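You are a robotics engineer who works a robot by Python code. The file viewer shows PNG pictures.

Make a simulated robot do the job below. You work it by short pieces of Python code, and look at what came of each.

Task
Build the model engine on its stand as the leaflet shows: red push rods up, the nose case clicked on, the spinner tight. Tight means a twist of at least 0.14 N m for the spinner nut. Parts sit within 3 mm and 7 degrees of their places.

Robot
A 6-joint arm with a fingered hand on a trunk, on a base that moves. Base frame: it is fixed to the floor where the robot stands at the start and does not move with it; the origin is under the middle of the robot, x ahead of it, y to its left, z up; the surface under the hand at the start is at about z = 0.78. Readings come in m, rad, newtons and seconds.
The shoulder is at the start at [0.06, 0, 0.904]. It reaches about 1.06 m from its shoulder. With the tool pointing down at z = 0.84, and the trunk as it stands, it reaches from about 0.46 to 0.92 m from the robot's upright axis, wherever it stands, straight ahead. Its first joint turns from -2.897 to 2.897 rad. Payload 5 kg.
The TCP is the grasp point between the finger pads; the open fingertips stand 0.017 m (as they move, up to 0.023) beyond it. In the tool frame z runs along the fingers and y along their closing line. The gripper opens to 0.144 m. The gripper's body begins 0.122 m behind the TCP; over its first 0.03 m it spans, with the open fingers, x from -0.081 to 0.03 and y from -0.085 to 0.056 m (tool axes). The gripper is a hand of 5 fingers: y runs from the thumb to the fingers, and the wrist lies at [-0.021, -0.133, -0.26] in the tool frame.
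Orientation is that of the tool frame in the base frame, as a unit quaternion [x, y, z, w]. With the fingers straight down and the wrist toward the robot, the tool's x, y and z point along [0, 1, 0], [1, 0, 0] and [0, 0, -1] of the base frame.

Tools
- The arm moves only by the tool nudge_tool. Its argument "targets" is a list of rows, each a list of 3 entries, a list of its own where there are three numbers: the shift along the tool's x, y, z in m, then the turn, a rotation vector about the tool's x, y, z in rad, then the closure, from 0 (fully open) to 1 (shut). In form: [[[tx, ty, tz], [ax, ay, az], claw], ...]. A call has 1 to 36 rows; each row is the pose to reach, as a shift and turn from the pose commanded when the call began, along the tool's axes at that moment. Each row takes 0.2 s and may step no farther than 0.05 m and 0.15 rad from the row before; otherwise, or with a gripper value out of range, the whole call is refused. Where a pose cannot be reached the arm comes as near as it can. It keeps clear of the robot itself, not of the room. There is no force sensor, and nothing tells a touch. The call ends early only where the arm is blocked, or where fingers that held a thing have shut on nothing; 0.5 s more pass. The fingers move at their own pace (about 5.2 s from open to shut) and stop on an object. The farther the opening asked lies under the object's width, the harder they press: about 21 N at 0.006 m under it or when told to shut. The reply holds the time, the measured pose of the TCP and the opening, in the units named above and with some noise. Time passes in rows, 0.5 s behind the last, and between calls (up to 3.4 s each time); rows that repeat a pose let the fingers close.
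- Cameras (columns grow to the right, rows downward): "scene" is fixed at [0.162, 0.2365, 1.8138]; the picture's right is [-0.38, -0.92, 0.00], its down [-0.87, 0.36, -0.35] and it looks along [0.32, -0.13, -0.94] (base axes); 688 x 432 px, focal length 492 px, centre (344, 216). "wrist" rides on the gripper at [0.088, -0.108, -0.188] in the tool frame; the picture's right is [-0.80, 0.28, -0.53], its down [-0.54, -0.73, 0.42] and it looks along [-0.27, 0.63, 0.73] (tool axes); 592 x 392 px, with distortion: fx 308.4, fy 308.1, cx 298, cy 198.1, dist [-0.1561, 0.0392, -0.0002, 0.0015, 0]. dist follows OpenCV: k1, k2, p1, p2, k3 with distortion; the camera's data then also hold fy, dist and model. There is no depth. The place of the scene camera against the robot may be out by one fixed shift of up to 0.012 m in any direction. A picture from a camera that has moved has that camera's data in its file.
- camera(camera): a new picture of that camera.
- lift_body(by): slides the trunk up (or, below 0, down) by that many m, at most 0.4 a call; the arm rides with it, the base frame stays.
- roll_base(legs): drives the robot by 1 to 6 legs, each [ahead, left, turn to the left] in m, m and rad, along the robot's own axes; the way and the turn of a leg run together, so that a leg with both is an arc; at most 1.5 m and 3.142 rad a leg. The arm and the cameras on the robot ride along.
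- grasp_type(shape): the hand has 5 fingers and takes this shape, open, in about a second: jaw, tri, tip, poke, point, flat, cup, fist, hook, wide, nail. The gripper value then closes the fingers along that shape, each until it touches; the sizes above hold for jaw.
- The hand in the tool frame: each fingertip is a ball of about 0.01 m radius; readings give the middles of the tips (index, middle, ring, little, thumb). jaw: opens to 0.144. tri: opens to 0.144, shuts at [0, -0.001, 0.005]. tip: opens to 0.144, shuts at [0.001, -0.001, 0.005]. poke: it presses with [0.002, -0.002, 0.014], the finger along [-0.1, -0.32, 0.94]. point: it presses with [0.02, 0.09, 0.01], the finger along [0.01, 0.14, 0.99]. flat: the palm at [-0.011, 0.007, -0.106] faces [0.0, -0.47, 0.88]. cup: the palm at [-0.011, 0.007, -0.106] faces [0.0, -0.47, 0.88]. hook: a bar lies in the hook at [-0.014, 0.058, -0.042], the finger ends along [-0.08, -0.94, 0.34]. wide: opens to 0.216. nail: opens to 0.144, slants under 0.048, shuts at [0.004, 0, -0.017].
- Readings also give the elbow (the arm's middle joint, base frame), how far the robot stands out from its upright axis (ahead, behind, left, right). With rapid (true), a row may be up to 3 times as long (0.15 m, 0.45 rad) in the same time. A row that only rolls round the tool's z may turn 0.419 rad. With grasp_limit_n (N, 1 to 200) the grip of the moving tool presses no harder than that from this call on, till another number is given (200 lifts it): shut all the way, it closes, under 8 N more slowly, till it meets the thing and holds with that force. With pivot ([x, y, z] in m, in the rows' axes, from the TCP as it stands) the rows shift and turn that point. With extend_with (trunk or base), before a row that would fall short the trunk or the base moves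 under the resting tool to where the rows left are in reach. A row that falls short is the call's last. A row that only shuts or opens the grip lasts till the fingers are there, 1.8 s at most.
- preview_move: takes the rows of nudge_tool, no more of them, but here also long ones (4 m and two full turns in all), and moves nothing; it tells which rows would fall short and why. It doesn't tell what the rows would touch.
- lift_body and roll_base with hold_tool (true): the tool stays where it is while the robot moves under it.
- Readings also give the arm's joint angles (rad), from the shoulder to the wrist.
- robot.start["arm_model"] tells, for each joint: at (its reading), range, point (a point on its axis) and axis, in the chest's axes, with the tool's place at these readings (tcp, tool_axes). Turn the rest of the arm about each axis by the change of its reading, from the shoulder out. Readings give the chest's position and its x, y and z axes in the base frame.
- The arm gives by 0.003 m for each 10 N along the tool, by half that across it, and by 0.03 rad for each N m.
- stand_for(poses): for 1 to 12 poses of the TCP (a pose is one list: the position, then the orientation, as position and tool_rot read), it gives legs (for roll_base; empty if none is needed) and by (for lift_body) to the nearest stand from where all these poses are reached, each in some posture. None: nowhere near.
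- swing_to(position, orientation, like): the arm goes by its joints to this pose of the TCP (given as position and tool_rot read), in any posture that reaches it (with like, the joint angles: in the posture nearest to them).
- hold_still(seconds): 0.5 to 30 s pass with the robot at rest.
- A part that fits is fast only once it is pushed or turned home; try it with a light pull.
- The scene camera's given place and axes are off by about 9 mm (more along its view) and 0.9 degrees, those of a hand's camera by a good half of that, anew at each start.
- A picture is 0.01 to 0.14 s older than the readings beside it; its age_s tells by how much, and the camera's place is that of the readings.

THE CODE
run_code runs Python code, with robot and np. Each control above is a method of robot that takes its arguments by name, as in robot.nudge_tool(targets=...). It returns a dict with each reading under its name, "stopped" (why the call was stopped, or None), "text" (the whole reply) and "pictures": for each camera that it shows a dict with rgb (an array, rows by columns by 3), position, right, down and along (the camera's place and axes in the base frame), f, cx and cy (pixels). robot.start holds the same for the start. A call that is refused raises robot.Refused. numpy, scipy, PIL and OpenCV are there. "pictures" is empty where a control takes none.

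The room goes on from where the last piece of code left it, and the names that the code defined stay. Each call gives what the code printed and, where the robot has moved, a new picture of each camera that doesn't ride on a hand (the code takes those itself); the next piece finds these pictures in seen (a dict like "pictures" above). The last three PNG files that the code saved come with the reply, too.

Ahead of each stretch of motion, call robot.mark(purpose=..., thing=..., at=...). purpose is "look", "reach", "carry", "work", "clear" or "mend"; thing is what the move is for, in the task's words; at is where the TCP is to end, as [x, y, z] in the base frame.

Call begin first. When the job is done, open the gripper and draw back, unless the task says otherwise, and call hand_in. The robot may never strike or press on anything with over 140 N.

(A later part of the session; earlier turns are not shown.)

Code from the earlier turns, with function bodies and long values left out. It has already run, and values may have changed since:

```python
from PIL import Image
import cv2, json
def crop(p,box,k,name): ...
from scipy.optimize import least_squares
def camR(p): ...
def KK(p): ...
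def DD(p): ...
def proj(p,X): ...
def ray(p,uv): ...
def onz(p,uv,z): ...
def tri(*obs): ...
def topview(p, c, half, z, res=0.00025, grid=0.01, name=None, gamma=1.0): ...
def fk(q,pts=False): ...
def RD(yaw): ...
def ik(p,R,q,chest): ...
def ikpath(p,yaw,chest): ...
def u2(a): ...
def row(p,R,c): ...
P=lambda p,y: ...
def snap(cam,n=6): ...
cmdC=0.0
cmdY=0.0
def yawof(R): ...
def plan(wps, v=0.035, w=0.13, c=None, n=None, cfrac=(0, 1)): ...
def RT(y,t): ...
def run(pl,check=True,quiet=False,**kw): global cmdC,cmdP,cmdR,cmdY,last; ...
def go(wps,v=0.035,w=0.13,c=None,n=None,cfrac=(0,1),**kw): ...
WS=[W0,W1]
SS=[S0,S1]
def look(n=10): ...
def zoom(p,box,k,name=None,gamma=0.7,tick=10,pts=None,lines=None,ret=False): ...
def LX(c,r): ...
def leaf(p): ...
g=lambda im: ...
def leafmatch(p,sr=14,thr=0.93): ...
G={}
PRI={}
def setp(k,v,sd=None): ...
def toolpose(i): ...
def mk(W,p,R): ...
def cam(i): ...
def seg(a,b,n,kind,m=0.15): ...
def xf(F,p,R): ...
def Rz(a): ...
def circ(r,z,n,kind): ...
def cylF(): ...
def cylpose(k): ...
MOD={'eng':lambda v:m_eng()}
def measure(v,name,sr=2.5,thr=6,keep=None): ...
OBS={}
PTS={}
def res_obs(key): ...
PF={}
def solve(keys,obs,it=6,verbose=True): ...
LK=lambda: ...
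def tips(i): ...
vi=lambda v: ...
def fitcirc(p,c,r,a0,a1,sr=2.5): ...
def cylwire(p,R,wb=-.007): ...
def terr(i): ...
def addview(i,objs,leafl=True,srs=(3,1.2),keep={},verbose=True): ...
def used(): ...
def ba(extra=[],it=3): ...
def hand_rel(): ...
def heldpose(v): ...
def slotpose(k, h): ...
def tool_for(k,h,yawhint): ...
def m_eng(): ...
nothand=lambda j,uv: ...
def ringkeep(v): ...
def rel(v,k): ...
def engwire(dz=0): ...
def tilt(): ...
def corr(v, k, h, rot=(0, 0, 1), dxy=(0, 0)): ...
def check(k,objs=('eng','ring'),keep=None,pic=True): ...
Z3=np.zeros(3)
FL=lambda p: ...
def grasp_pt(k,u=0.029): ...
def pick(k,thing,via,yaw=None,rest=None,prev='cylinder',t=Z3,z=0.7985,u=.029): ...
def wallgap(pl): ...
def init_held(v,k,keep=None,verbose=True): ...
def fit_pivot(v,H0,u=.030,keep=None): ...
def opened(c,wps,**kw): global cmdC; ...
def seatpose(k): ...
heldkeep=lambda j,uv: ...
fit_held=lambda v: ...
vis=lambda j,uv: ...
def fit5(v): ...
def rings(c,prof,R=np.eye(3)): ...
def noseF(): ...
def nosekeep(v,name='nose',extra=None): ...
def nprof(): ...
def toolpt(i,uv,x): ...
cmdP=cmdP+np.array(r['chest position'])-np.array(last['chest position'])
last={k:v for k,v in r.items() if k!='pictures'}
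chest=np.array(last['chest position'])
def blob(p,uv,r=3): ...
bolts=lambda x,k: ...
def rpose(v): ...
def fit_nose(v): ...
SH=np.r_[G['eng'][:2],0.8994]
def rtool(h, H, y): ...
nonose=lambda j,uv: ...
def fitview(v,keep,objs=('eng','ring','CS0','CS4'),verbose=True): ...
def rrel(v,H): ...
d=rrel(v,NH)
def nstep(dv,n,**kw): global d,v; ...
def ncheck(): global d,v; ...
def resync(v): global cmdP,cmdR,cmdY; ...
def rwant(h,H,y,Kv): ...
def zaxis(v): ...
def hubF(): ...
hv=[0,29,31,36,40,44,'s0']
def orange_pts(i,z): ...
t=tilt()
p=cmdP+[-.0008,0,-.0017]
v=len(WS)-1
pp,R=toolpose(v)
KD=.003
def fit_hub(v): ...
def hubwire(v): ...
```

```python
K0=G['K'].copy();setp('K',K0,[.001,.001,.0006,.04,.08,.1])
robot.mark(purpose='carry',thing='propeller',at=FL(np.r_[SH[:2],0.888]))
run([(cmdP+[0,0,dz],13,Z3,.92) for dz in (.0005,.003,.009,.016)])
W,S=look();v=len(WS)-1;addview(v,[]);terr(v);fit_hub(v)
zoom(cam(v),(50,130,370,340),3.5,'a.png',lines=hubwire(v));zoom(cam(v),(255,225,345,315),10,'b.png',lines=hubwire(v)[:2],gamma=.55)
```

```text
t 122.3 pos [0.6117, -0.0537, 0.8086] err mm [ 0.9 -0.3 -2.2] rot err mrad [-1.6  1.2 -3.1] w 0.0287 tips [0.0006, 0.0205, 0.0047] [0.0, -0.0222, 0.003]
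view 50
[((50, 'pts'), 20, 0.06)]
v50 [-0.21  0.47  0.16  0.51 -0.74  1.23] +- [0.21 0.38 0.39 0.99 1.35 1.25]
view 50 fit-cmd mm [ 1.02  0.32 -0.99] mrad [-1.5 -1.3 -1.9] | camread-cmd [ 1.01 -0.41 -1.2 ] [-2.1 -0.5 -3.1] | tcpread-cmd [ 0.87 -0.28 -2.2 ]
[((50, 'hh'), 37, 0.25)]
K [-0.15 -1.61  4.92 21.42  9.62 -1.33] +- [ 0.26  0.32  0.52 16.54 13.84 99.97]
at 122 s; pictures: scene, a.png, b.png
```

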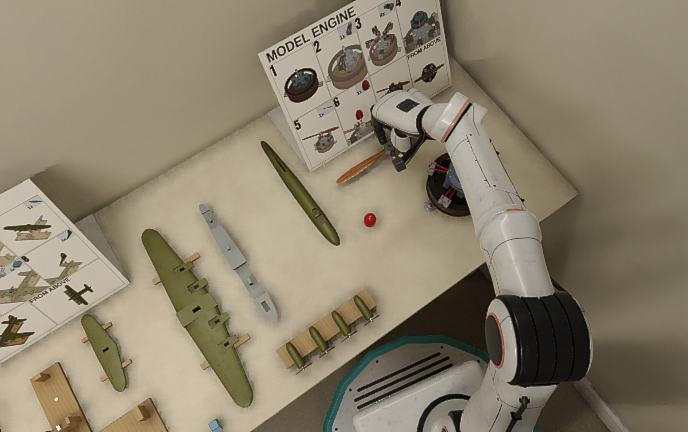

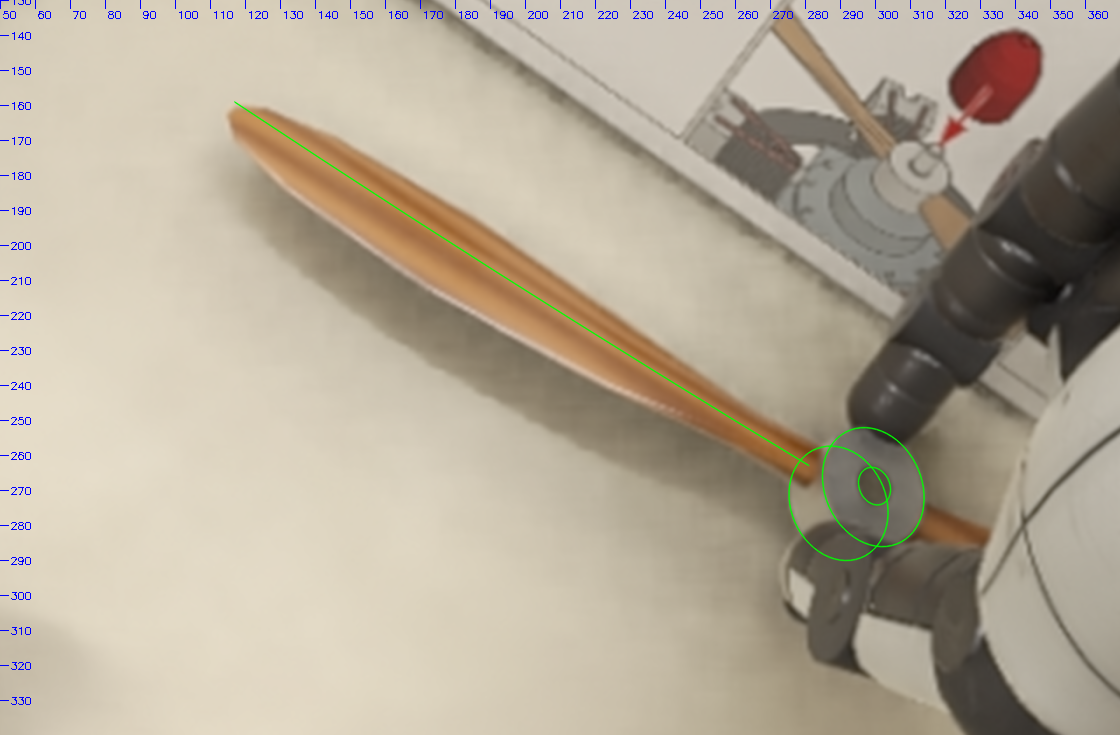

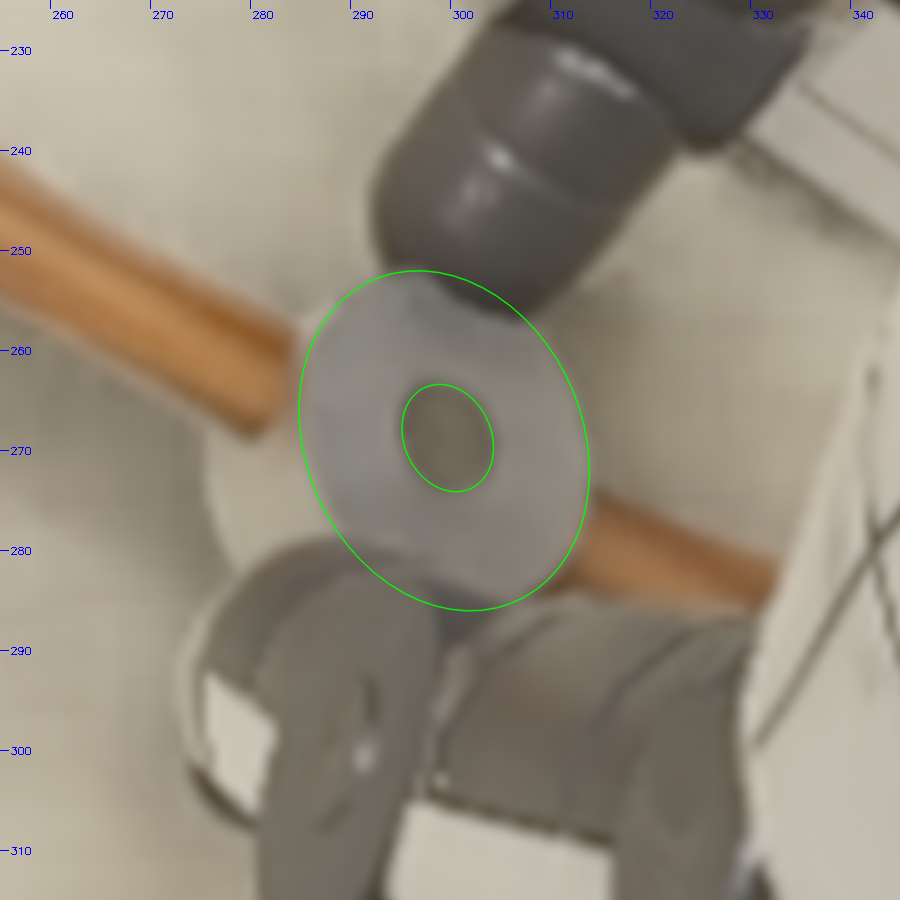

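```python
PF['tip']=lambda v:rpose(v)[0]+rpose(v)[1]@[G['tl'][0],0,-.007]
setp('tl',[.149],.003)
def bladetip(v):
    im=WS[v]['flt'];U,V=np.meshgrid(np.arange(85,150,.2),np.arange(135,195,.2));I=cv2.remap(im,U.astype(np.float32),V.astype(np.float32),cv2.INTER_CUBIC)
    m=I[...,2]<0.63*I[...,0];dd=np.array([-.86,-.51]);s=U[m]*dd[0]+V[m]*dd[1];k=s>s.max()-1.5;c=np.array([U[m][k].mean(),V[m][k].mean()]);return c+dd*(s.max()-c@dd)
def fit_hub(v,keys=['K']):
    old=PTS.get(v);PTS[v]={'tip':np.r_[bladetip(v),.4]}
    for sr in (2.5,1.2,1):
        OBS[(v,'hh')]=measure(v,'hh',sr,thr=2.5,keep=lambda j,uv:uv[1]<276 and (j<16 or not(uv[1]<260 and uv[0]>292)));solve(keys,[(v,'hh'),(v,'pts')],5,sr==1)
    OBS.pop((v,'hh'));PTS.pop(v)
    if old: PTS[v]=old
    R=rpose(v)[1];print('blade heading',np.degrees(np.arctan2(R[1,0],R[0,0])))
Kq=K0.copy();Kq[3:]=[0,0,-.022];setp('K',Kq,[.002,.002,.0006,.01,.002,.1]);fit_hub(49,['K','tl'])
K0=G['K'].copy();setp('K',K0,[.001,.001,.0004,.02,.08,.1]);fit_hub(50)
R=rpose(v)[1];yP=13+101.8-np.degrees(np.arctan2(R[1,0],R[0,0]))
p,y,t=rtool(.005,.014,yP);print(p,y,t)
go([(cmdP+[-.004,-.002,.045],cmdY),([0.55,-0.10,0.928],y,t),(p+[0.012,.008,.012],y,t),(p,y,t)],v=0.022,w=0.11)
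PPOLY=np.array([(105,150),(160,160),(288,245),(292,228),(345,165),(400,110),(592,110),(592,392),(400,392),(360,355),(315,338),(275,325),(268,295),(270,275),(200,245),(110,185)],np.float32)
noprop=lambda j,uv: cv2.pointPolygonTest(PPOLY,(float(uv[0]),float(uv[1])),False)<0
def pcheck():
    global v,d
    look();v=len(WS)-1;fitview(v,noprop,objs=('ring','CS0','CS4'));fit_hub(v);d=rrel(v,.014)
    Image.fromarray(np.hstack([zoom(cam(v),(190,205,345,365),4,ret=True,lines=hubwire(v)[:2]+rings(SH,[(.0035,0)])+engwire()),zoom(cam('s%d'%v),(430,140,494,204),10,ret=True)])).save('a.png')
pcheck()
```

```text
[((49, 'hh'), 29, 0.3), ((49, 'pts'), 2, 0.0)]
K [  0.02  -1.33   4.71  -1.68   0.07 -23.47] +- [0.25 0.32 0.53 9.01 1.98 2.36]
tl [149.64] +- [0.5]
blade heading 104.34499845240961
[((50, 'hh'), 31, 0.28), ((50, 'pts'), 2, 0.16)]
K [-0.29 -1.46  5.11 18.13 -8.01 -7.98] +- [ 0.15  0.22  0.33 14.74  6.51  4.31]
blade heading 103.46378419100371
[ 0.4664 -0.1584  0.9205] 11.336215808996286 [-0.0157  0.0069 -0.    ]
t 125.3 pos [0.4667, -0.1579, 0.9203] err mm [ 0.3  0.5 -0.2] rot err mrad [ 1.8 -3.3 -0.9] w 0.0224 tips [0.0013, 0.0187, 0.0045] [0.0002, -0.023, 0.0036]
view 51
[((51, 'pts'), 36, 0.03), ((51, 'ring'), 29, 0.18), ((51, 'CS0'), 25, 0.06), ((51, 'CS4'), 24, 0.19)]
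v51 [-0.4  -0.73 -0.99  1.29  0.02  0.23] +- [0.19 0.31 0.26 1.04 0.77 0.54]
view 51 fit-cmd mm [-0.08 -0.34 -0.93] mrad [ 2.  -1.6  2.3] | camread-cmd [0.31 0.12 0.14] [ 0.7 -1.6  2.1] | tcpread-cmd [ 0.34  0.53 -0.24]
[((51, 'hh'), 31, 0.25), ((51, 'pts'), 2, 17.85)]
K [ -0.05  -2.89   4.75  -1.01  16.69 116.96] +- [ 0.21  0.23  0.38 15.67 15.5  18.19]
blade heading 94.90090690254434
underside - shaft top mm [-1.34 -0.05  4.41] top [-1.58 -0.47 18.41] lean deg [-0.95 -1.71]
at 125 s; pictures: scene, a.png
```

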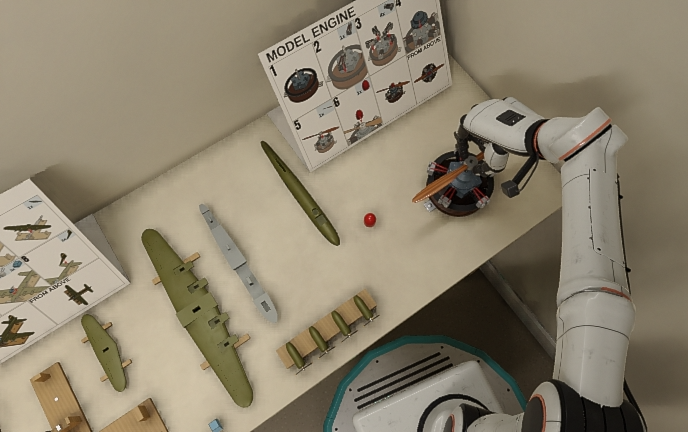

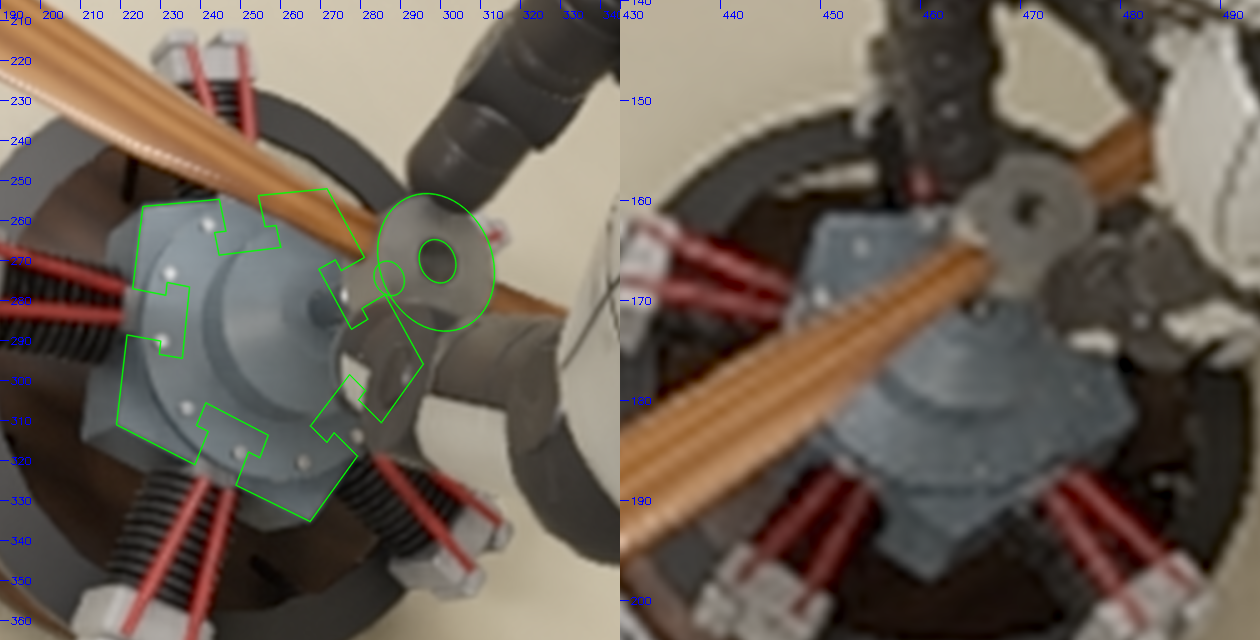

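```python
from scipy.ndimage import label
def bladetip(v):
    im=WS[v]['flt'];U,V=np.meshgrid(np.arange(85,160,.2),np.arange(135,200,.2));I=cv2.remap(im,U.astype(np.float32),V.astype(np.float32),cv2.INTER_CUBIC)
    m=(I[...,2]<0.63*I[...,0])&(I[...,1]>.5*I[...,0])&(I[...,1]<.85*I[...,0]);lb,n=label(m);m=lb==np.argmax(np.bincount(lb.ravel())[1:])+1
    dd=np.array([-.86,-.51]);s=U[m]*dd[0]+V[m]*dd[1];k=s>s.max()-1.5;c=np.array([U[m][k].mean(),V[m][k].mean()]);return c+dd*(s.max()-c@dd)
G['K'][3:]=0;fit_hub(v);d=rrel(v,.014)
zoom(cam(v),(50,120,370,340),3.5,'a.png',lines=hubwire(v));zoom(cam('s%d'%v),(400,140,500,215),10,'b.png',lines=hubwire(v))
```

```text
[((51, 'hh'), 32, 0.23), ((51, 'pts'), 2, 2.19)]
K [-0.15 -2.87  4.92  7.73  6.51  0.45] +- [ 0.2   0.23  0.37 15.48 13.21  4.09]
blade heading 101.56513974089243
underside - shaft top mm [-1.38 -0.27  4.24] top [-1.51 -0.53 18.24] lean deg [-0.51 -1.05]
at 125 s; pictures: a.png, b.png
```

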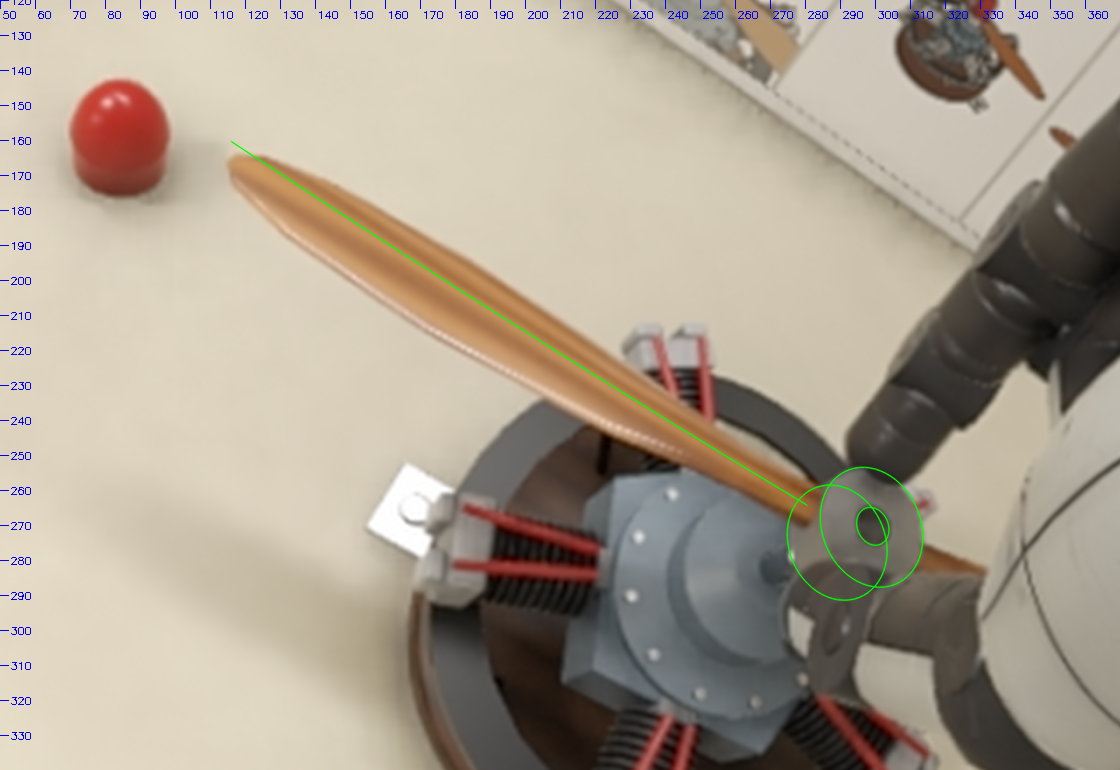

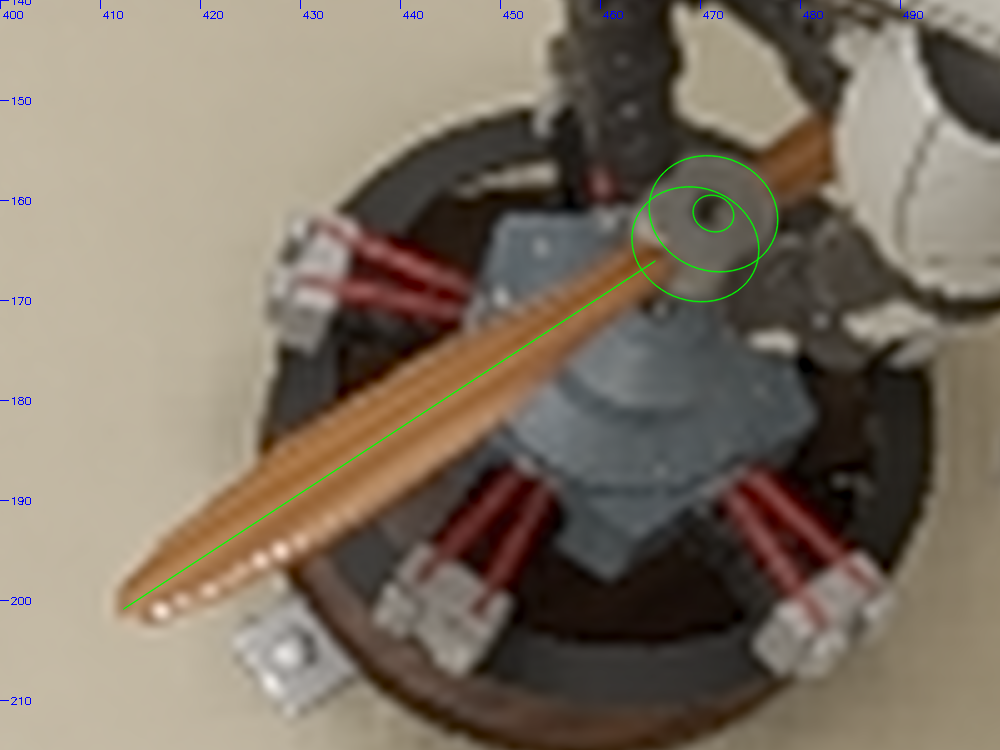

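```python
def bladetip(v):
    im=WS[v]['flt'];U,V=np.meshgrid(np.arange(85,160,.2),np.arange(135,200,.2));I=cv2.remap(im,U.astype(np.float32),V.astype(np.float32),cv2.INTER_CUBIC)
    m=(I[...,2]<0.68*I[...,0])&(I[...,1]>.55*I[...,0]);lb,n=label(m);m=lb==np.argmax(np.bincount(lb.ravel())[1:])+1
    dd=np.array([-.86,-.51]);s=U[m]*dd[0]+V[m]*dd[1];k=s>s.max()-1.5;c=np.array([U[m][k].mean(),V[m][k].mean()]);return c+dd*(s.max()-c@dd)
_fh=fit_hub
def fit_hub(v):
    old=PTS.get(v);PTS[v]={'tip':np.r_[bladetip(v),3]};solve(['K'],[(v,'pts')],3,False);k3=G['K'][3:].copy();G['K']=np.r_[Kprev[:3],k3];PTS.pop(v)
    if old: PTS[v]=old
    _fh(v)
Kprev=G['K'].copy();fit_hub(v);d=rrel(v,.014)
t=tilt();e=-0.75*d[:2]
run([(cmdP+np.r_[e,h-d[2]],cmdY,t,cmdC) for h in (.0028,.0012,-.0005,-.0025)]);pcheck()
```

```text
[((51, 'hh'), 31, 0.27), ((51, 'pts'), 2, 0.15)]
K [ -0.48  -2.78   5.18  22.49 -31.81  -2.62] +- [ 0.15  0.22  0.34 14.72  6.38  4.23]
blade heading 101.72279528040522
underside - shaft top mm [-1.3  -1.01  3.98] top [-1.33 -0.7  17.97] lean deg [-0.12  1.27]
t 126.6 pos [0.4668, -0.1564, 0.9138] err mm [-0.5  1.3 -0.3] rot err mrad [ 1.5 -0.5 -0.9] w 0.0225 tips [0.0013, 0.0187, 0.0045] [0.0002, -0.023, 0.0036]
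view 52
[((52, 'pts'), 34, 0.02), ((52, 'ring'), 32, 0.13), ((52, 'CS0'), 28, 0.09), ((52, 'CS4'), 22, 0.11)]
v52 [-0.01 -0.75  0.63  0.09 -0.25 -0.72] +- [0.18 0.3  0.25 1.05 0.76 0.54]
view 52 fit-cmd mm [-0.81  0.25 -1.26] mrad [ 1.6 -1.2  2.8] | camread-cmd [-0.81  1.08 -1.91] [ 1.5 -1.   3.5] | tcpread-cmd [-0.53  1.27 -0.26]
[((52, 'hh'), 32, 0.2), ((52, 'pts'), 2, 0.01)]
K [ -0.45  -2.87   4.82   7.97 -34.88  -2.98] +- [ 0.15  0.22  0.34 15.09  6.13  4.  ]
blade heading 101.75715105855728
underside - shaft top mm [-1.    0.34 -2.47] top [-1.23  0.65 11.53] lean deg [-0.95  1.3 ]
at 127 s; pictures: scene, a.png
```

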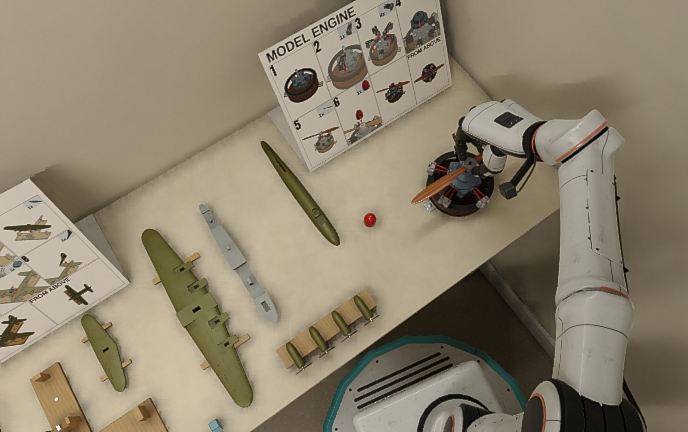

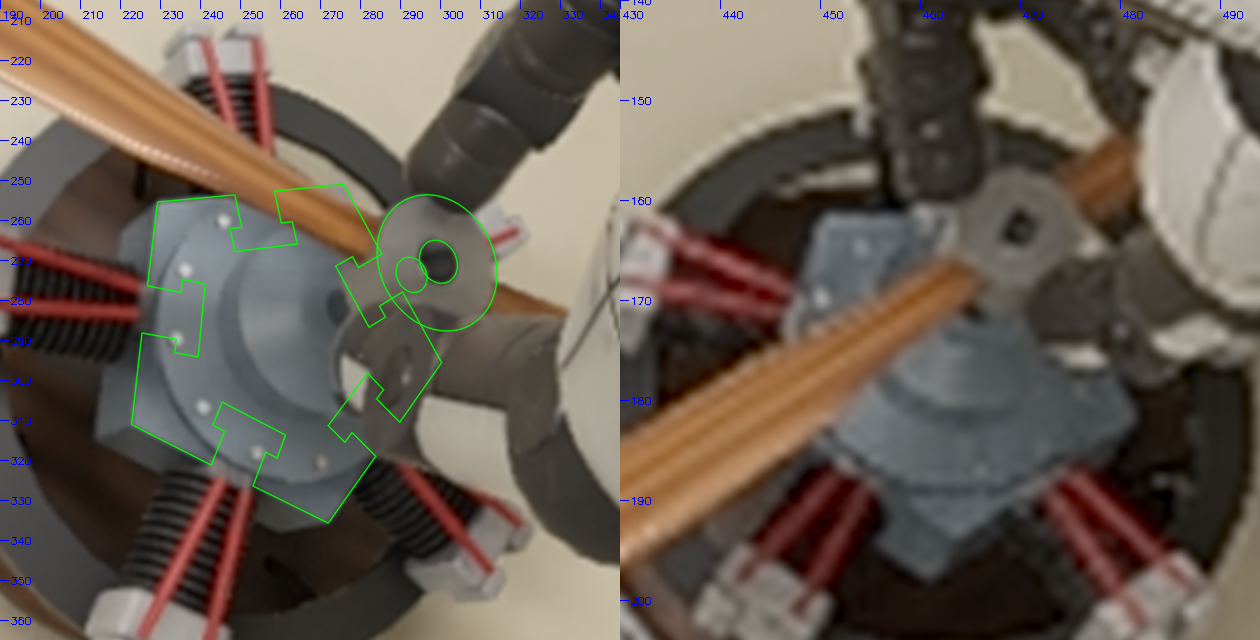

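```python
for i in range(3):
    z0=d[2];dz=max(-.009,-.0278-z0)
    p,R=rpose(v);e=(p-R[:,2]*.007-SH)[:2]
    go([(cmdP+np.r_[-.5*e,dz],cmdY,tilt())],n=3);pcheck()
    if last['stopped'] or d[2]-z0>dz+.002: print('lag');break
```

```text
t 127.6 pos [0.4676, -0.1577, 0.9042] err mm [-0.3  0.2 -0.9] rot err mrad [ 1.5 -0.5 -0.9] w 0.0226 tips [0.0013, 0.0187, 0.0045] [0.0002, -0.023, 0.0036]
view 53
[((53, 'pts'), 34, 0.02), ((53, 'ring'), 33, 0.2), ((53, 'CS0'), 24, 0.06), ((53, 'CS4'), 25, 0.1)]
v53 [ 0.59 -0.82 -0.41  0.99 -1.96 -0.24] +- [0.17 0.3  0.25 1.06 0.75 0.54]
view 53 fit-cmd mm [-0.86 -0.38 -0.22] mrad [ 1.  -0.8  2.7] | camread-cmd [-1.8   0.29  0.01] [0.1 1.2 3. ] | tcpread-cmd [-0.29  0.22 -0.86]
[((53, 'hh'), 32, 0.24), ((53, 'pts'), 2, 0.11)]
K [ -0.37  -2.94   5.09  12.51 -16.84  -3.27] +- [ 0.15  0.22  0.34 13.62  6.46  4.17]
blade heading 101.78344331911613
underside - shaft top mm [ -0.67  -0.3  -10.7 ] top [-0.78 -0.21  3.3 ] lean deg [-0.46  0.37]
t 128.5 pos [0.4677, -0.1578, 0.8936] err mm [-0.6 -0.  -2.5] rot err mrad [ 1.5 -0.5 -0.9] w 0.0241 tips [0.0013, 0.0187, 0.0045] [0.0002, -0.023, 0.0036]
view 54
[((54, 'pts'), 34, 0.04), ((54, 'ring'), 29, 0.15), ((54, 'CS0'), 23, 0.04), ((54, 'CS4'), 23, 0.11)]
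v54 [-0.39  0.03 -1.12  2.26 -0.45 -0.81] +- [0.16 0.29 0.24 1.08 0.73 0.54]
view 54 fit-cmd mm [-0.86 -0.59 -0.9 ] mrad [3.2 1.  2.3] | camread-cmd [-0.5  -0.94  0.31] [1.  1.5 3.1] | tcpread-cmd [-0.55 -0.01 -2.46]
[((54, 'hh'), 29, 0.18), ((54, 'pts'), 2, 0.11)]
K [ -0.25  -3.14   5.2    7.78  14.07 -22.74] +- [ 0.14  0.23  0.33 13.4   6.52  4.13]
blade heading 102.89667072529035
underside - shaft top mm [ -0.58   0.07 -20.48] top [-0.64 -0.31 -6.49] lean deg [-0.26 -1.54]
t 129.6 pos [0.4687, -0.1564, 0.8899] err mm [0.1 1.3 1.2] rot err mrad [ 1.5 -0.5 -0.9] w 0.0238 tips [0.0013, 0.0172, 0.0049] [0.0002, -0.023, 0.0036]
view 55
[((55, 'pts'), 34, 0.02), ((55, 'ring'), 30, 0.16), ((55, 'CS0'), 23, 0.05), ((55, 'CS4'), 24, 0.17)]
v55 [-0.64 -0.18 -0.28  1.26  0.16  0.65] +- [0.15 0.28 0.24 1.07 0.71 0.53]
view 55 fit-cmd mm [-0.53 -0.03  0.88] mrad [ 2.5 -1.1  2.1] | camread-cmd [ 0.09 -0.17  1.26] [ 1.2 -1.3  1.4] | tcpread-cmd [0.14 1.33 1.16]
[((55, 'hh'), 24, 0.18), ((55, 'pts'), 2, 0.01)]
K [ -0.5   -3.4    4.84  -2.8   -9.63 -23.36] +- [ 0.15  0.24  0.34 14.28  6.48  4.05]
blade heading 102.89826729107203
underside - shaft top mm [  0.05   0.15 -25.68] top [ -0.25   0.08 -11.68] lean deg [-1.26 -0.3 ]
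lag
at 130 s; pictures: scene, a.png
```

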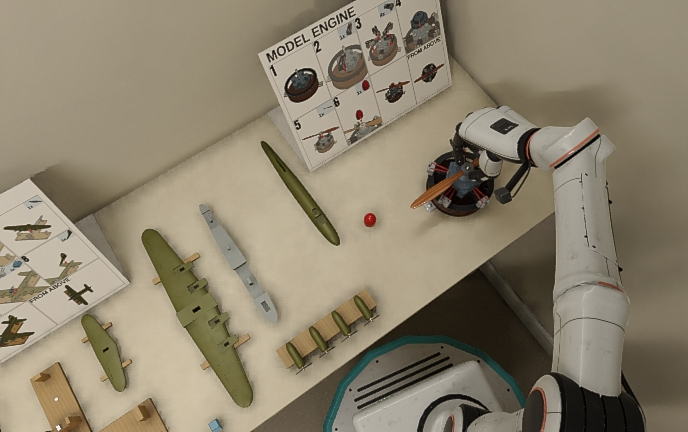

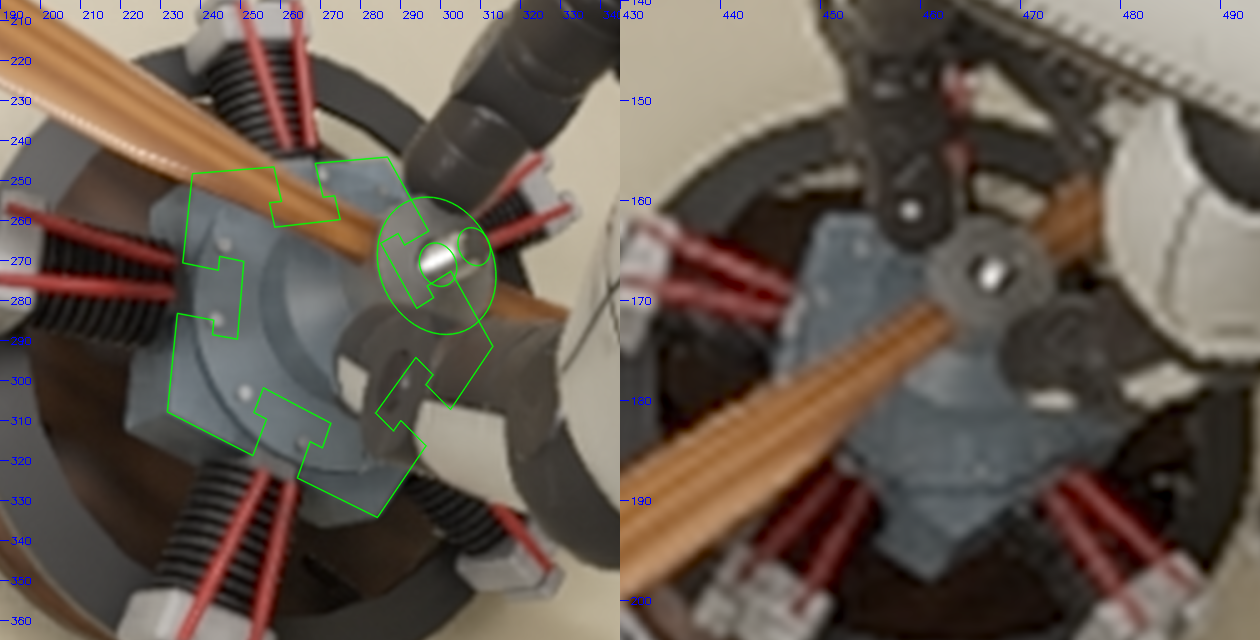

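```python
def redcontour(i,c):
    p=cam(i);uv=proj(p,c);U,V=np.meshgrid(uv[0]+np.arange(-32,32,.2),uv[1]+np.arange(-32,32,.2));I=cv2.remap(p['flt'],U.astype(np.float32),V.astype(np.float32),cv2.INTER_CUBIC)
    m=(I[...,1]<0.70*I[...,0]).astype(np.uint8);cs,_=cv2.findContours(m,cv2.RETR_EXTERNAL,cv2.CHAIN_APPROX_NONE);cn=max(cs,key=cv2.contourArea)[::8,0]
    return np.c_[U[cn[:,1],cn[:,0]],V[cn[:,1],cn[:,0]]]
def spinpts(r,h1,h2):
    a=np.linspace(0,2*np.pi,48,endpoint=False);pr=[(r,0)]+[(r*np.cos(s),h1+h2*np.sin(s)) for s in np.linspace(0,np.pi/2,16)]
    return np.vstack([np.c_[q*np.cos(a),q*np.sin(a),np.full(48,z)] for q,z in pr])
from scipy.spatial import ConvexHull
def silres(c,X,cn):
    h=ConvexHull(proj(c,X)).equations;return (cn@h[:,:2].T+h[:,2]).max(1)
sv=[2,3,28,44,51,55];CN={i:redcontour(i,[.468,.057,.797]) for i in sv}
z=least_squares(lambda x:np.concatenate([silres(cam(i),spinpts(*x[3:])+x[:3],CN[i]) for i in sv]),[.468,.057,.781,.013,.012,.02],loss='cauchy',f_scale=.3,x_scale=.001)
SP=z.x;print(SP,np.median(np.abs(z.fun)))
Image.fromarray(np.hstack([zoom(cam(i),tuple(np.round(np.r_[proj(cam(i),SP[:3]+[0,0,.015])-28,proj(cam(i),SP[:3]+[0,0,.015])+28])),7,ret=True,pts=(spinpts(*SP[3:])+SP[:3])[:96],lines=[[SP[:3],SP[:3]+[0,0,SP[4]+SP[5]]]]) for i in (3,28,55)])).save('a.png')
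for y in (65,60,50,0,-150,-160):print(y,ikpath([.465,-.159,.91],y,chest),ikpath([SP[0],SP[1],.8],y,chest)[1],wallgap([(SH,y,Z3,0)]))
```

```text
[0.4686 0.0572 0.7806 0.0135 0.0136 0.0215] 0.13077960503480313
65 (array([ 0.6881,  0.3462,  0.    ,  1.4485,  0.0283,  1.8672, -2.4991]), np.float64(2.5554796725796166e-13)) 5.24455873902534e-09 0.0962250472092182
60 (array([ 0.6957,  0.3142,  0.    ,  1.4925,  0.0791,  1.791 , -2.4073]), np.float64(3.6305752967078025e-08)) 2.5574858637034268e-09 0.10215632528116791
50 (array([ 0.7064,  0.2489,  0.    ,  1.5795,  0.1692,  1.6395, -2.2264]), np.float64(2.5185268625692532e-09)) 1.0666847611399775e-09 0.11655050377498893
0 (array([ 0.6344, -0.0527,  0.    ,  1.936 ,  0.2865,  0.9161, -1.1646]), np.float64(5.295755370438592e-12)) 3.605935493456005e-09 0.2219435748451898
-150 (array([ 0.2441,  0.4397,  0.    ,  1.3161, -1.3278,  2.3539,  1.4733]), np.float64(5.793726204189114e-15)) 7.859096997263879e-14 0.27679177235837166
-160 (array([ 0.2697,  0.4963,  0.    ,  1.2327, -1.3814,  2.5177,  1.4828]), np.float64(3.183819670175353e-11)) 2.96310544299841e-12 0.25505676414612366
at 130 s; pictures: a.png
```

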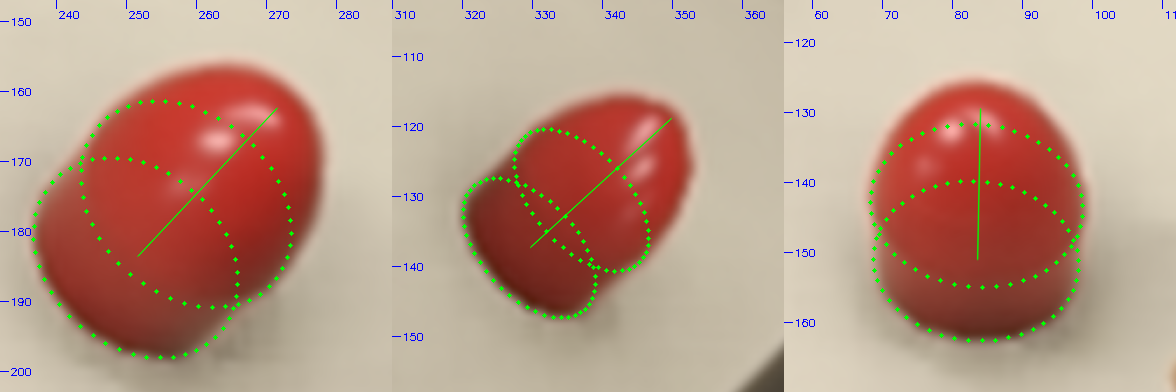

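```python
robot.mark(purpose='clear',thing='propeller',at=FL(cmdP+[0,0,.001]))
p=cmdP+[0,0,.001];t=tilt();run([(p,cmdY,t,.88),(p,cmdY,t,.745)])
p=np.r_[SP[:2],0.7968];p[:2]-=(RD(25)@[.0004,-.0012,0])[:2]
robot.mark(purpose='reach',thing='spinner',at=FL(p))
go([(cmdP+[0,0.002,.032],cmdY,t),([0.466,-0.06,0.93],16,Z3),([0.468,0.045,0.90],23,Z3),(p+[0,0,.04],25),(p,25)],v=0.028)
W,S=look();v=len(WS)-1;addview(v,[]);terr(v)
zoom(cam(v),(200,180,380,340),6,'a.png',pts=np.vstack([tips(v),(spinpts(*SP[3:])+SP[:3])[:96]]));print(tips(v))
def propwire(a=101.8): return [[SH+np.r_[u2(a)*s,-.019] for s in (-.149,.149)]]
zoom(cam('s%d'%v),(390,115,540,230),7,'b.png',lines=propwire())
```

```text
t 131.3 pos [0.4682, -0.1565, 0.888] err mm [-0.4  1.2 -1.7] rot err mrad [ 1.5 -0.5 -0.9] w 0.0368 tips [0.0006, 0.0293, 0.0054] [0.0, -0.0304, 0.0045]
t 134.5 pos [0.4716, 0.0583, 0.7968] err mm [1.7 0.9 0. ] rot err mrad [ 0.   0.  -1.6] w 0.0362 tips [0.0013, 0.0276, 0.0062] [0.0, -0.0304, 0.0045]
view 56
[((56, 'pts'), 12, 0.02)]
v56 [-0.24 -0.72 -0.29 -0.67  0.97 -3.36] +- [0.51 0.48 0.48 1.54 1.18 1.19]
view 56 fit-cmd mm [2.37 2.07 1.11] mrad [ 0.  -1.5 -1.9] | camread-cmd [2.9  3.36 1.51] [ 0.7 -2.5  1.5] | tcpread-cmd [1.72 0.95 0.  ]
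[[0.4968 0.0722 0.7917]
 [0.4447 0.0466 0.7934]]
at 134 s; pictures: scene, a.png, b.png
```

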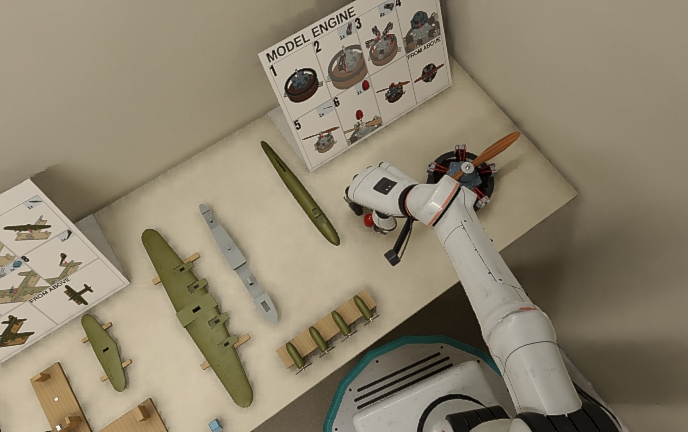

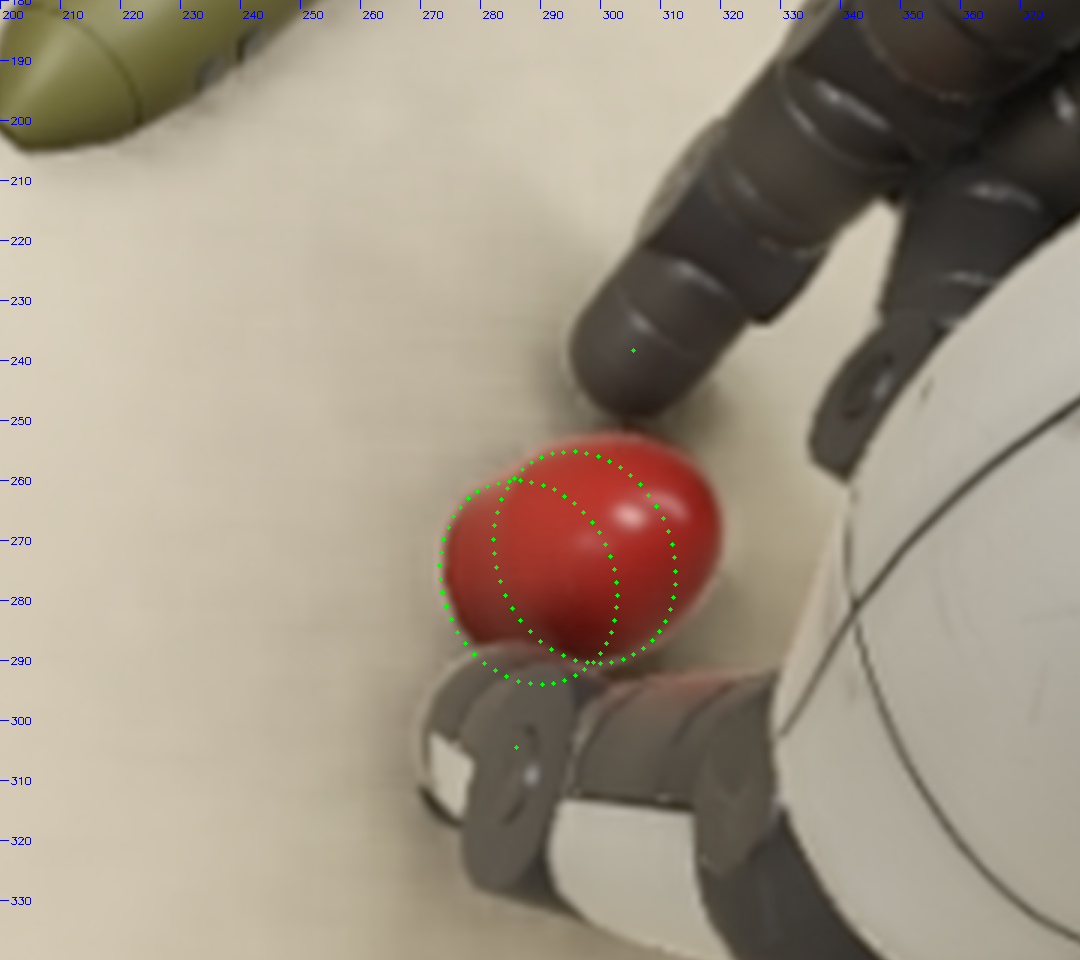

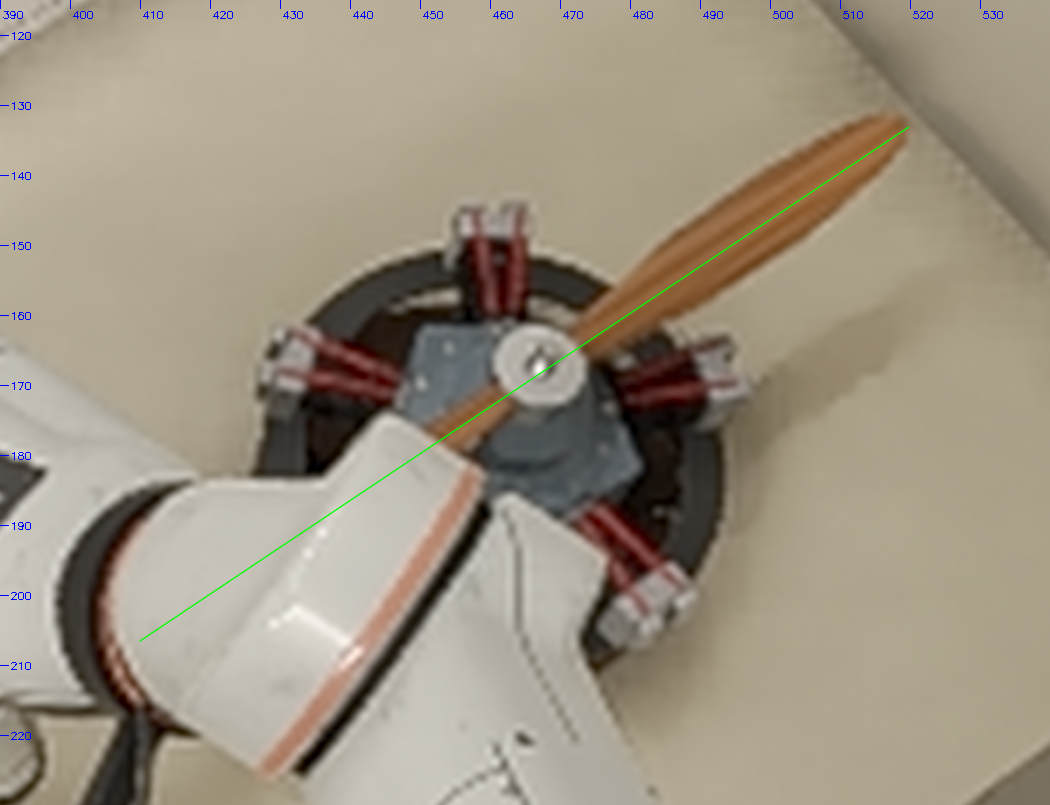

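```python
p=cmdP+[-.0014,-.001,0]
run([(p,25,Z3,.765),(p,25,Z3,.92)])
W,S=look();v=len(WS)-1;addview(v,[]);terr(v)
pp,R=toolpose(v);KR0=R.T.copy();KD=-.012   # rpose gives the centre of the spinner's base
SPT=spinpts(*SP[3:])
def spin_contour(v):
    p=cam(v);uv=proj(p,rpose(v)[0]+rpose(v)[1][:,2]*.015);U,V=np.meshgrid(uv[0]+np.arange(-36,36,.2),uv[1]+np.arange(-32,32,.2));I=cv2.remap(p['flt'],U.astype(np.float32),V.astype(np.float32),cv2.INTER_CUBIC)
    red=(I[...,0]-I[...,1])/(I[...,0]+I[...,1]+1)
    m=(I[...,1]<0.62*I[...,0]).astype(np.uint8);m=cv2.morphologyEx(m,cv2.MORPH_OPEN,cv2.getStructuringElement(2,(41,41)))
    cs,_=cv2.findContours(m,cv2.RETR_EXTERNAL,cv2.CHAIN_APPROX_NONE);cn=max(cs,key=cv2.contourArea)[::8,0];return np.c_[U[cn[:,1],cn[:,0]],V[cn[:,1],cn[:,0]]]
def fit_spin(v,ymax=277):
    cn=spin_contour(v);cn=cn[(cn[:,1]<ymax)|((cn[:,0]>308)&(cn[:,1]<ymax+5))];c=cam(v);m,sd=PRI['K']
    def f(x):
        G['K']=np.r_[x[:5],0];p,R=rpose(v);r=(silres(c,SPT@R.T+p,cn)-x[5]*1e3)/.4
        return np.r_[np.sign(r)*np.sqrt(np.log1p(r*r)),(G['K']-m)[:5]/sd[:5],x[5]/.0005]
    z=least_squares(f,np.r_[G['K'][:5],0],x_scale=[.001]*3+[.03]*2+[.001]);f(z.x);print('K',np.round(z.x*1e3,2),'res',round(np.median(np.abs(z.fun))*.4,2));return cn
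def spinwire(v):
    p,R=rpose(v);X=SPT@R.T+p;h=ConvexHull(proj(cam(v),X)).vertices;return [X[np.r_[h,h[0]]]]
setp('K',np.r_[R.T@(SP[:3]+[0,0,.012]-pp),0,0,0],[.003,.003,.0005,.015,.015,.1]);fit_spin(v)
zoom(cam(v),(250,220,350,320),10,'a.png',lines=spinwire(v))
```

```text
t 135.5 pos [0.47, 0.0573, 0.796] err mm [ 1.5  0.9 -0.8] rot err mrad [-2.8 -0.6 -1.6] w 0.0302 tips [0.0007, 0.0202, 0.0044] [0.001, -0.022, 0.0028]
view 57
[((57, 'pts'), 12, 0.09)]
v57 [ 0.2  -0.35  0.23  0.3  -1.03 -1.59] +- [0.5  0.48 0.48 1.55 1.18 1.18]
view 57 fit-cmd mm [ 0.45  0.99 -0.15] mrad [-3.  -0.1 -1.7] | camread-cmd [ 0.11  1.5  -0.51] [-3.3  0.9 -0.1] | tcpread-cmd [ 1.52  0.95 -0.8 ]
K [  0.32  -0.5    4.03  16.36 -34.06   0.07] res 0.22
at 136 s; pictures: scene, a.png
```

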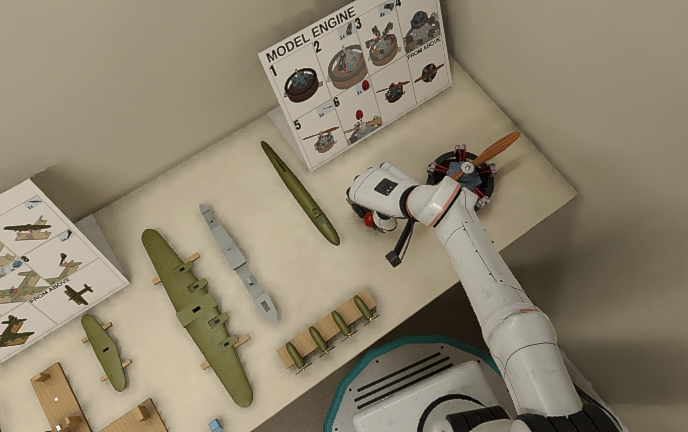

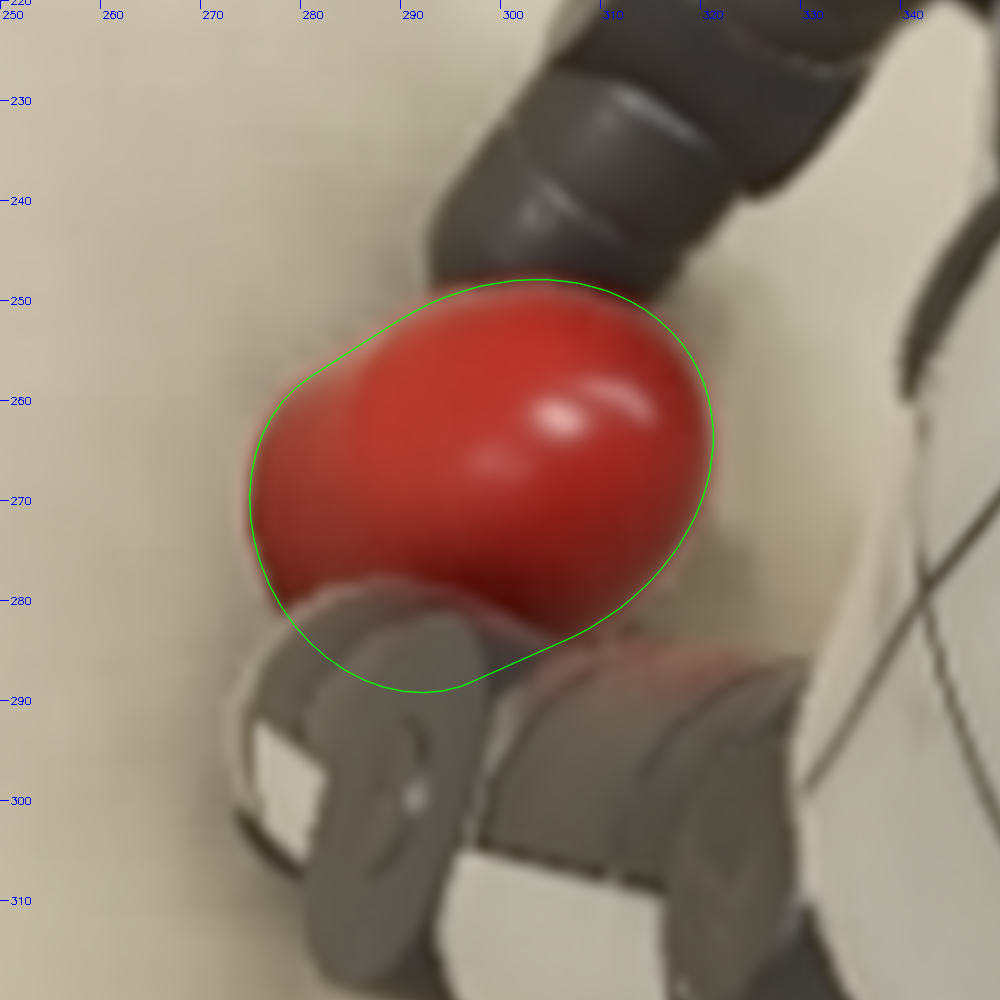

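```python
K57=G['K'].copy()
pp6,R6=toolpose(56);G['K']=np.r_[R6.T@(SP[:3]+[0,0,.012]-pp6),0,0,0]
cn=spin_contour(56);cn=cn[(cn[:,1]<285)|(cn[:,0]>303)]
z=least_squares(lambda x:silres(cam(56),spinpts(*x[2:])+[x[0],x[1],SP[2]],cn),np.r_[SP[:2],SP[3:]],loss='cauchy',f_scale=.3,x_scale=.001);print(z.x,np.median(np.abs(z.fun)))
SPT=spinpts(*z.x[2:]);G['K']=K57;fit_spin(57)
K0=G['K'].copy();setp('K',K0,[.001,.0015,.0005,.03,.05,.1])
p,y,t=rtool(.005,0,58);print(p,y,t)
robot.mark(purpose='carry',thing='spinner',at=FL(np.r_[SH[:2],0.909]))
p=p+[.001,.001,0]
go([(cmdP+[0,0,.04],cmdY),([0.467,0.01,0.915],38),(p+[0,.03,.014],54),(p,y)],v=0.025,w=0.11)
SPOLY=np.array([(270,255),(290,240),(292,228),(345,165),(400,110),(592,110),(592,392),(400,392),(360,355),(315,338),(275,325),(268,295)],np.float32)
def nospin(v,a=102.5):
    P=[np.array(proj(cam(v),[SH+np.r_[u2(a)*s+u2(a+90)*w,-.019] for s,w in [(-.15,-.02),(.15,-.02),(.15,.02),(-.15,.02)]]),np.float32),SPOLY,np.array(proj(cam(v),rings(G['eng'][:3],[(.035,.002)])[0]),np.float32)]
    return lambda j,uv:all(cv2.pointPolygonTest(Q,(float(uv[0]),float(uv[1])),False)<0 for Q in P)
def scheck(fit=True):
    global v,d
    look();v=len(WS)-1;fitview(v,nospin(v),objs=('eng','ring','CS0','CS1','CS2','CS3','CS4'),verbose=False);fit_spin(v);d=rrel(v,0)
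    Image.fromarray(np.hstack([zoom(cam(v),(225,215,345,335),5,ret=True,lines=spinwire(v)+rings(SH,[(.0035,0),(.013,-.0117)])),zoom(cam('s%d'%v),(400,110,530,230),5,ret=True,lines=propwire())])).save('a.png')
scheck()
```

```text
[0.4688 0.0583 0.0124 0.023  0.0106] 0.1926951296852053
K [  1.36  -0.81   4.06   9.38 -26.44   0.18] res 0.14
[ 0.4667 -0.1591  0.9204] 58 [-0.0082  0.0237  0.    ]
t 138.9 pos [0.4667, -0.1585, 0.9189] err mm [-1.  -0.4 -1.5] rot err mrad [-2.5 -1.4 -2.8] w 0.0297 tips [0.0007, 0.0202, 0.0044] [0.001, -0.022, 0.0028]
view 58
view 58 fit-cmd mm [-0.83  0.05 -1.56] mrad [-1.9  0.2 -2.2] | camread-cmd [-1.24  0.25 -1.87] [-2.9  2.4 -1. ] | tcpread-cmd [-1.   -0.43 -1.53]
K [  1.78  -0.5    4.06  -9.98 -59.42   0.48] res 0.28
underside - shaft top mm [0.68 1.19 3.43] top [0.68 1.19 3.43] lean deg [-3.08  1.3 ]
at 139 s; pictures: scene, a.png
```

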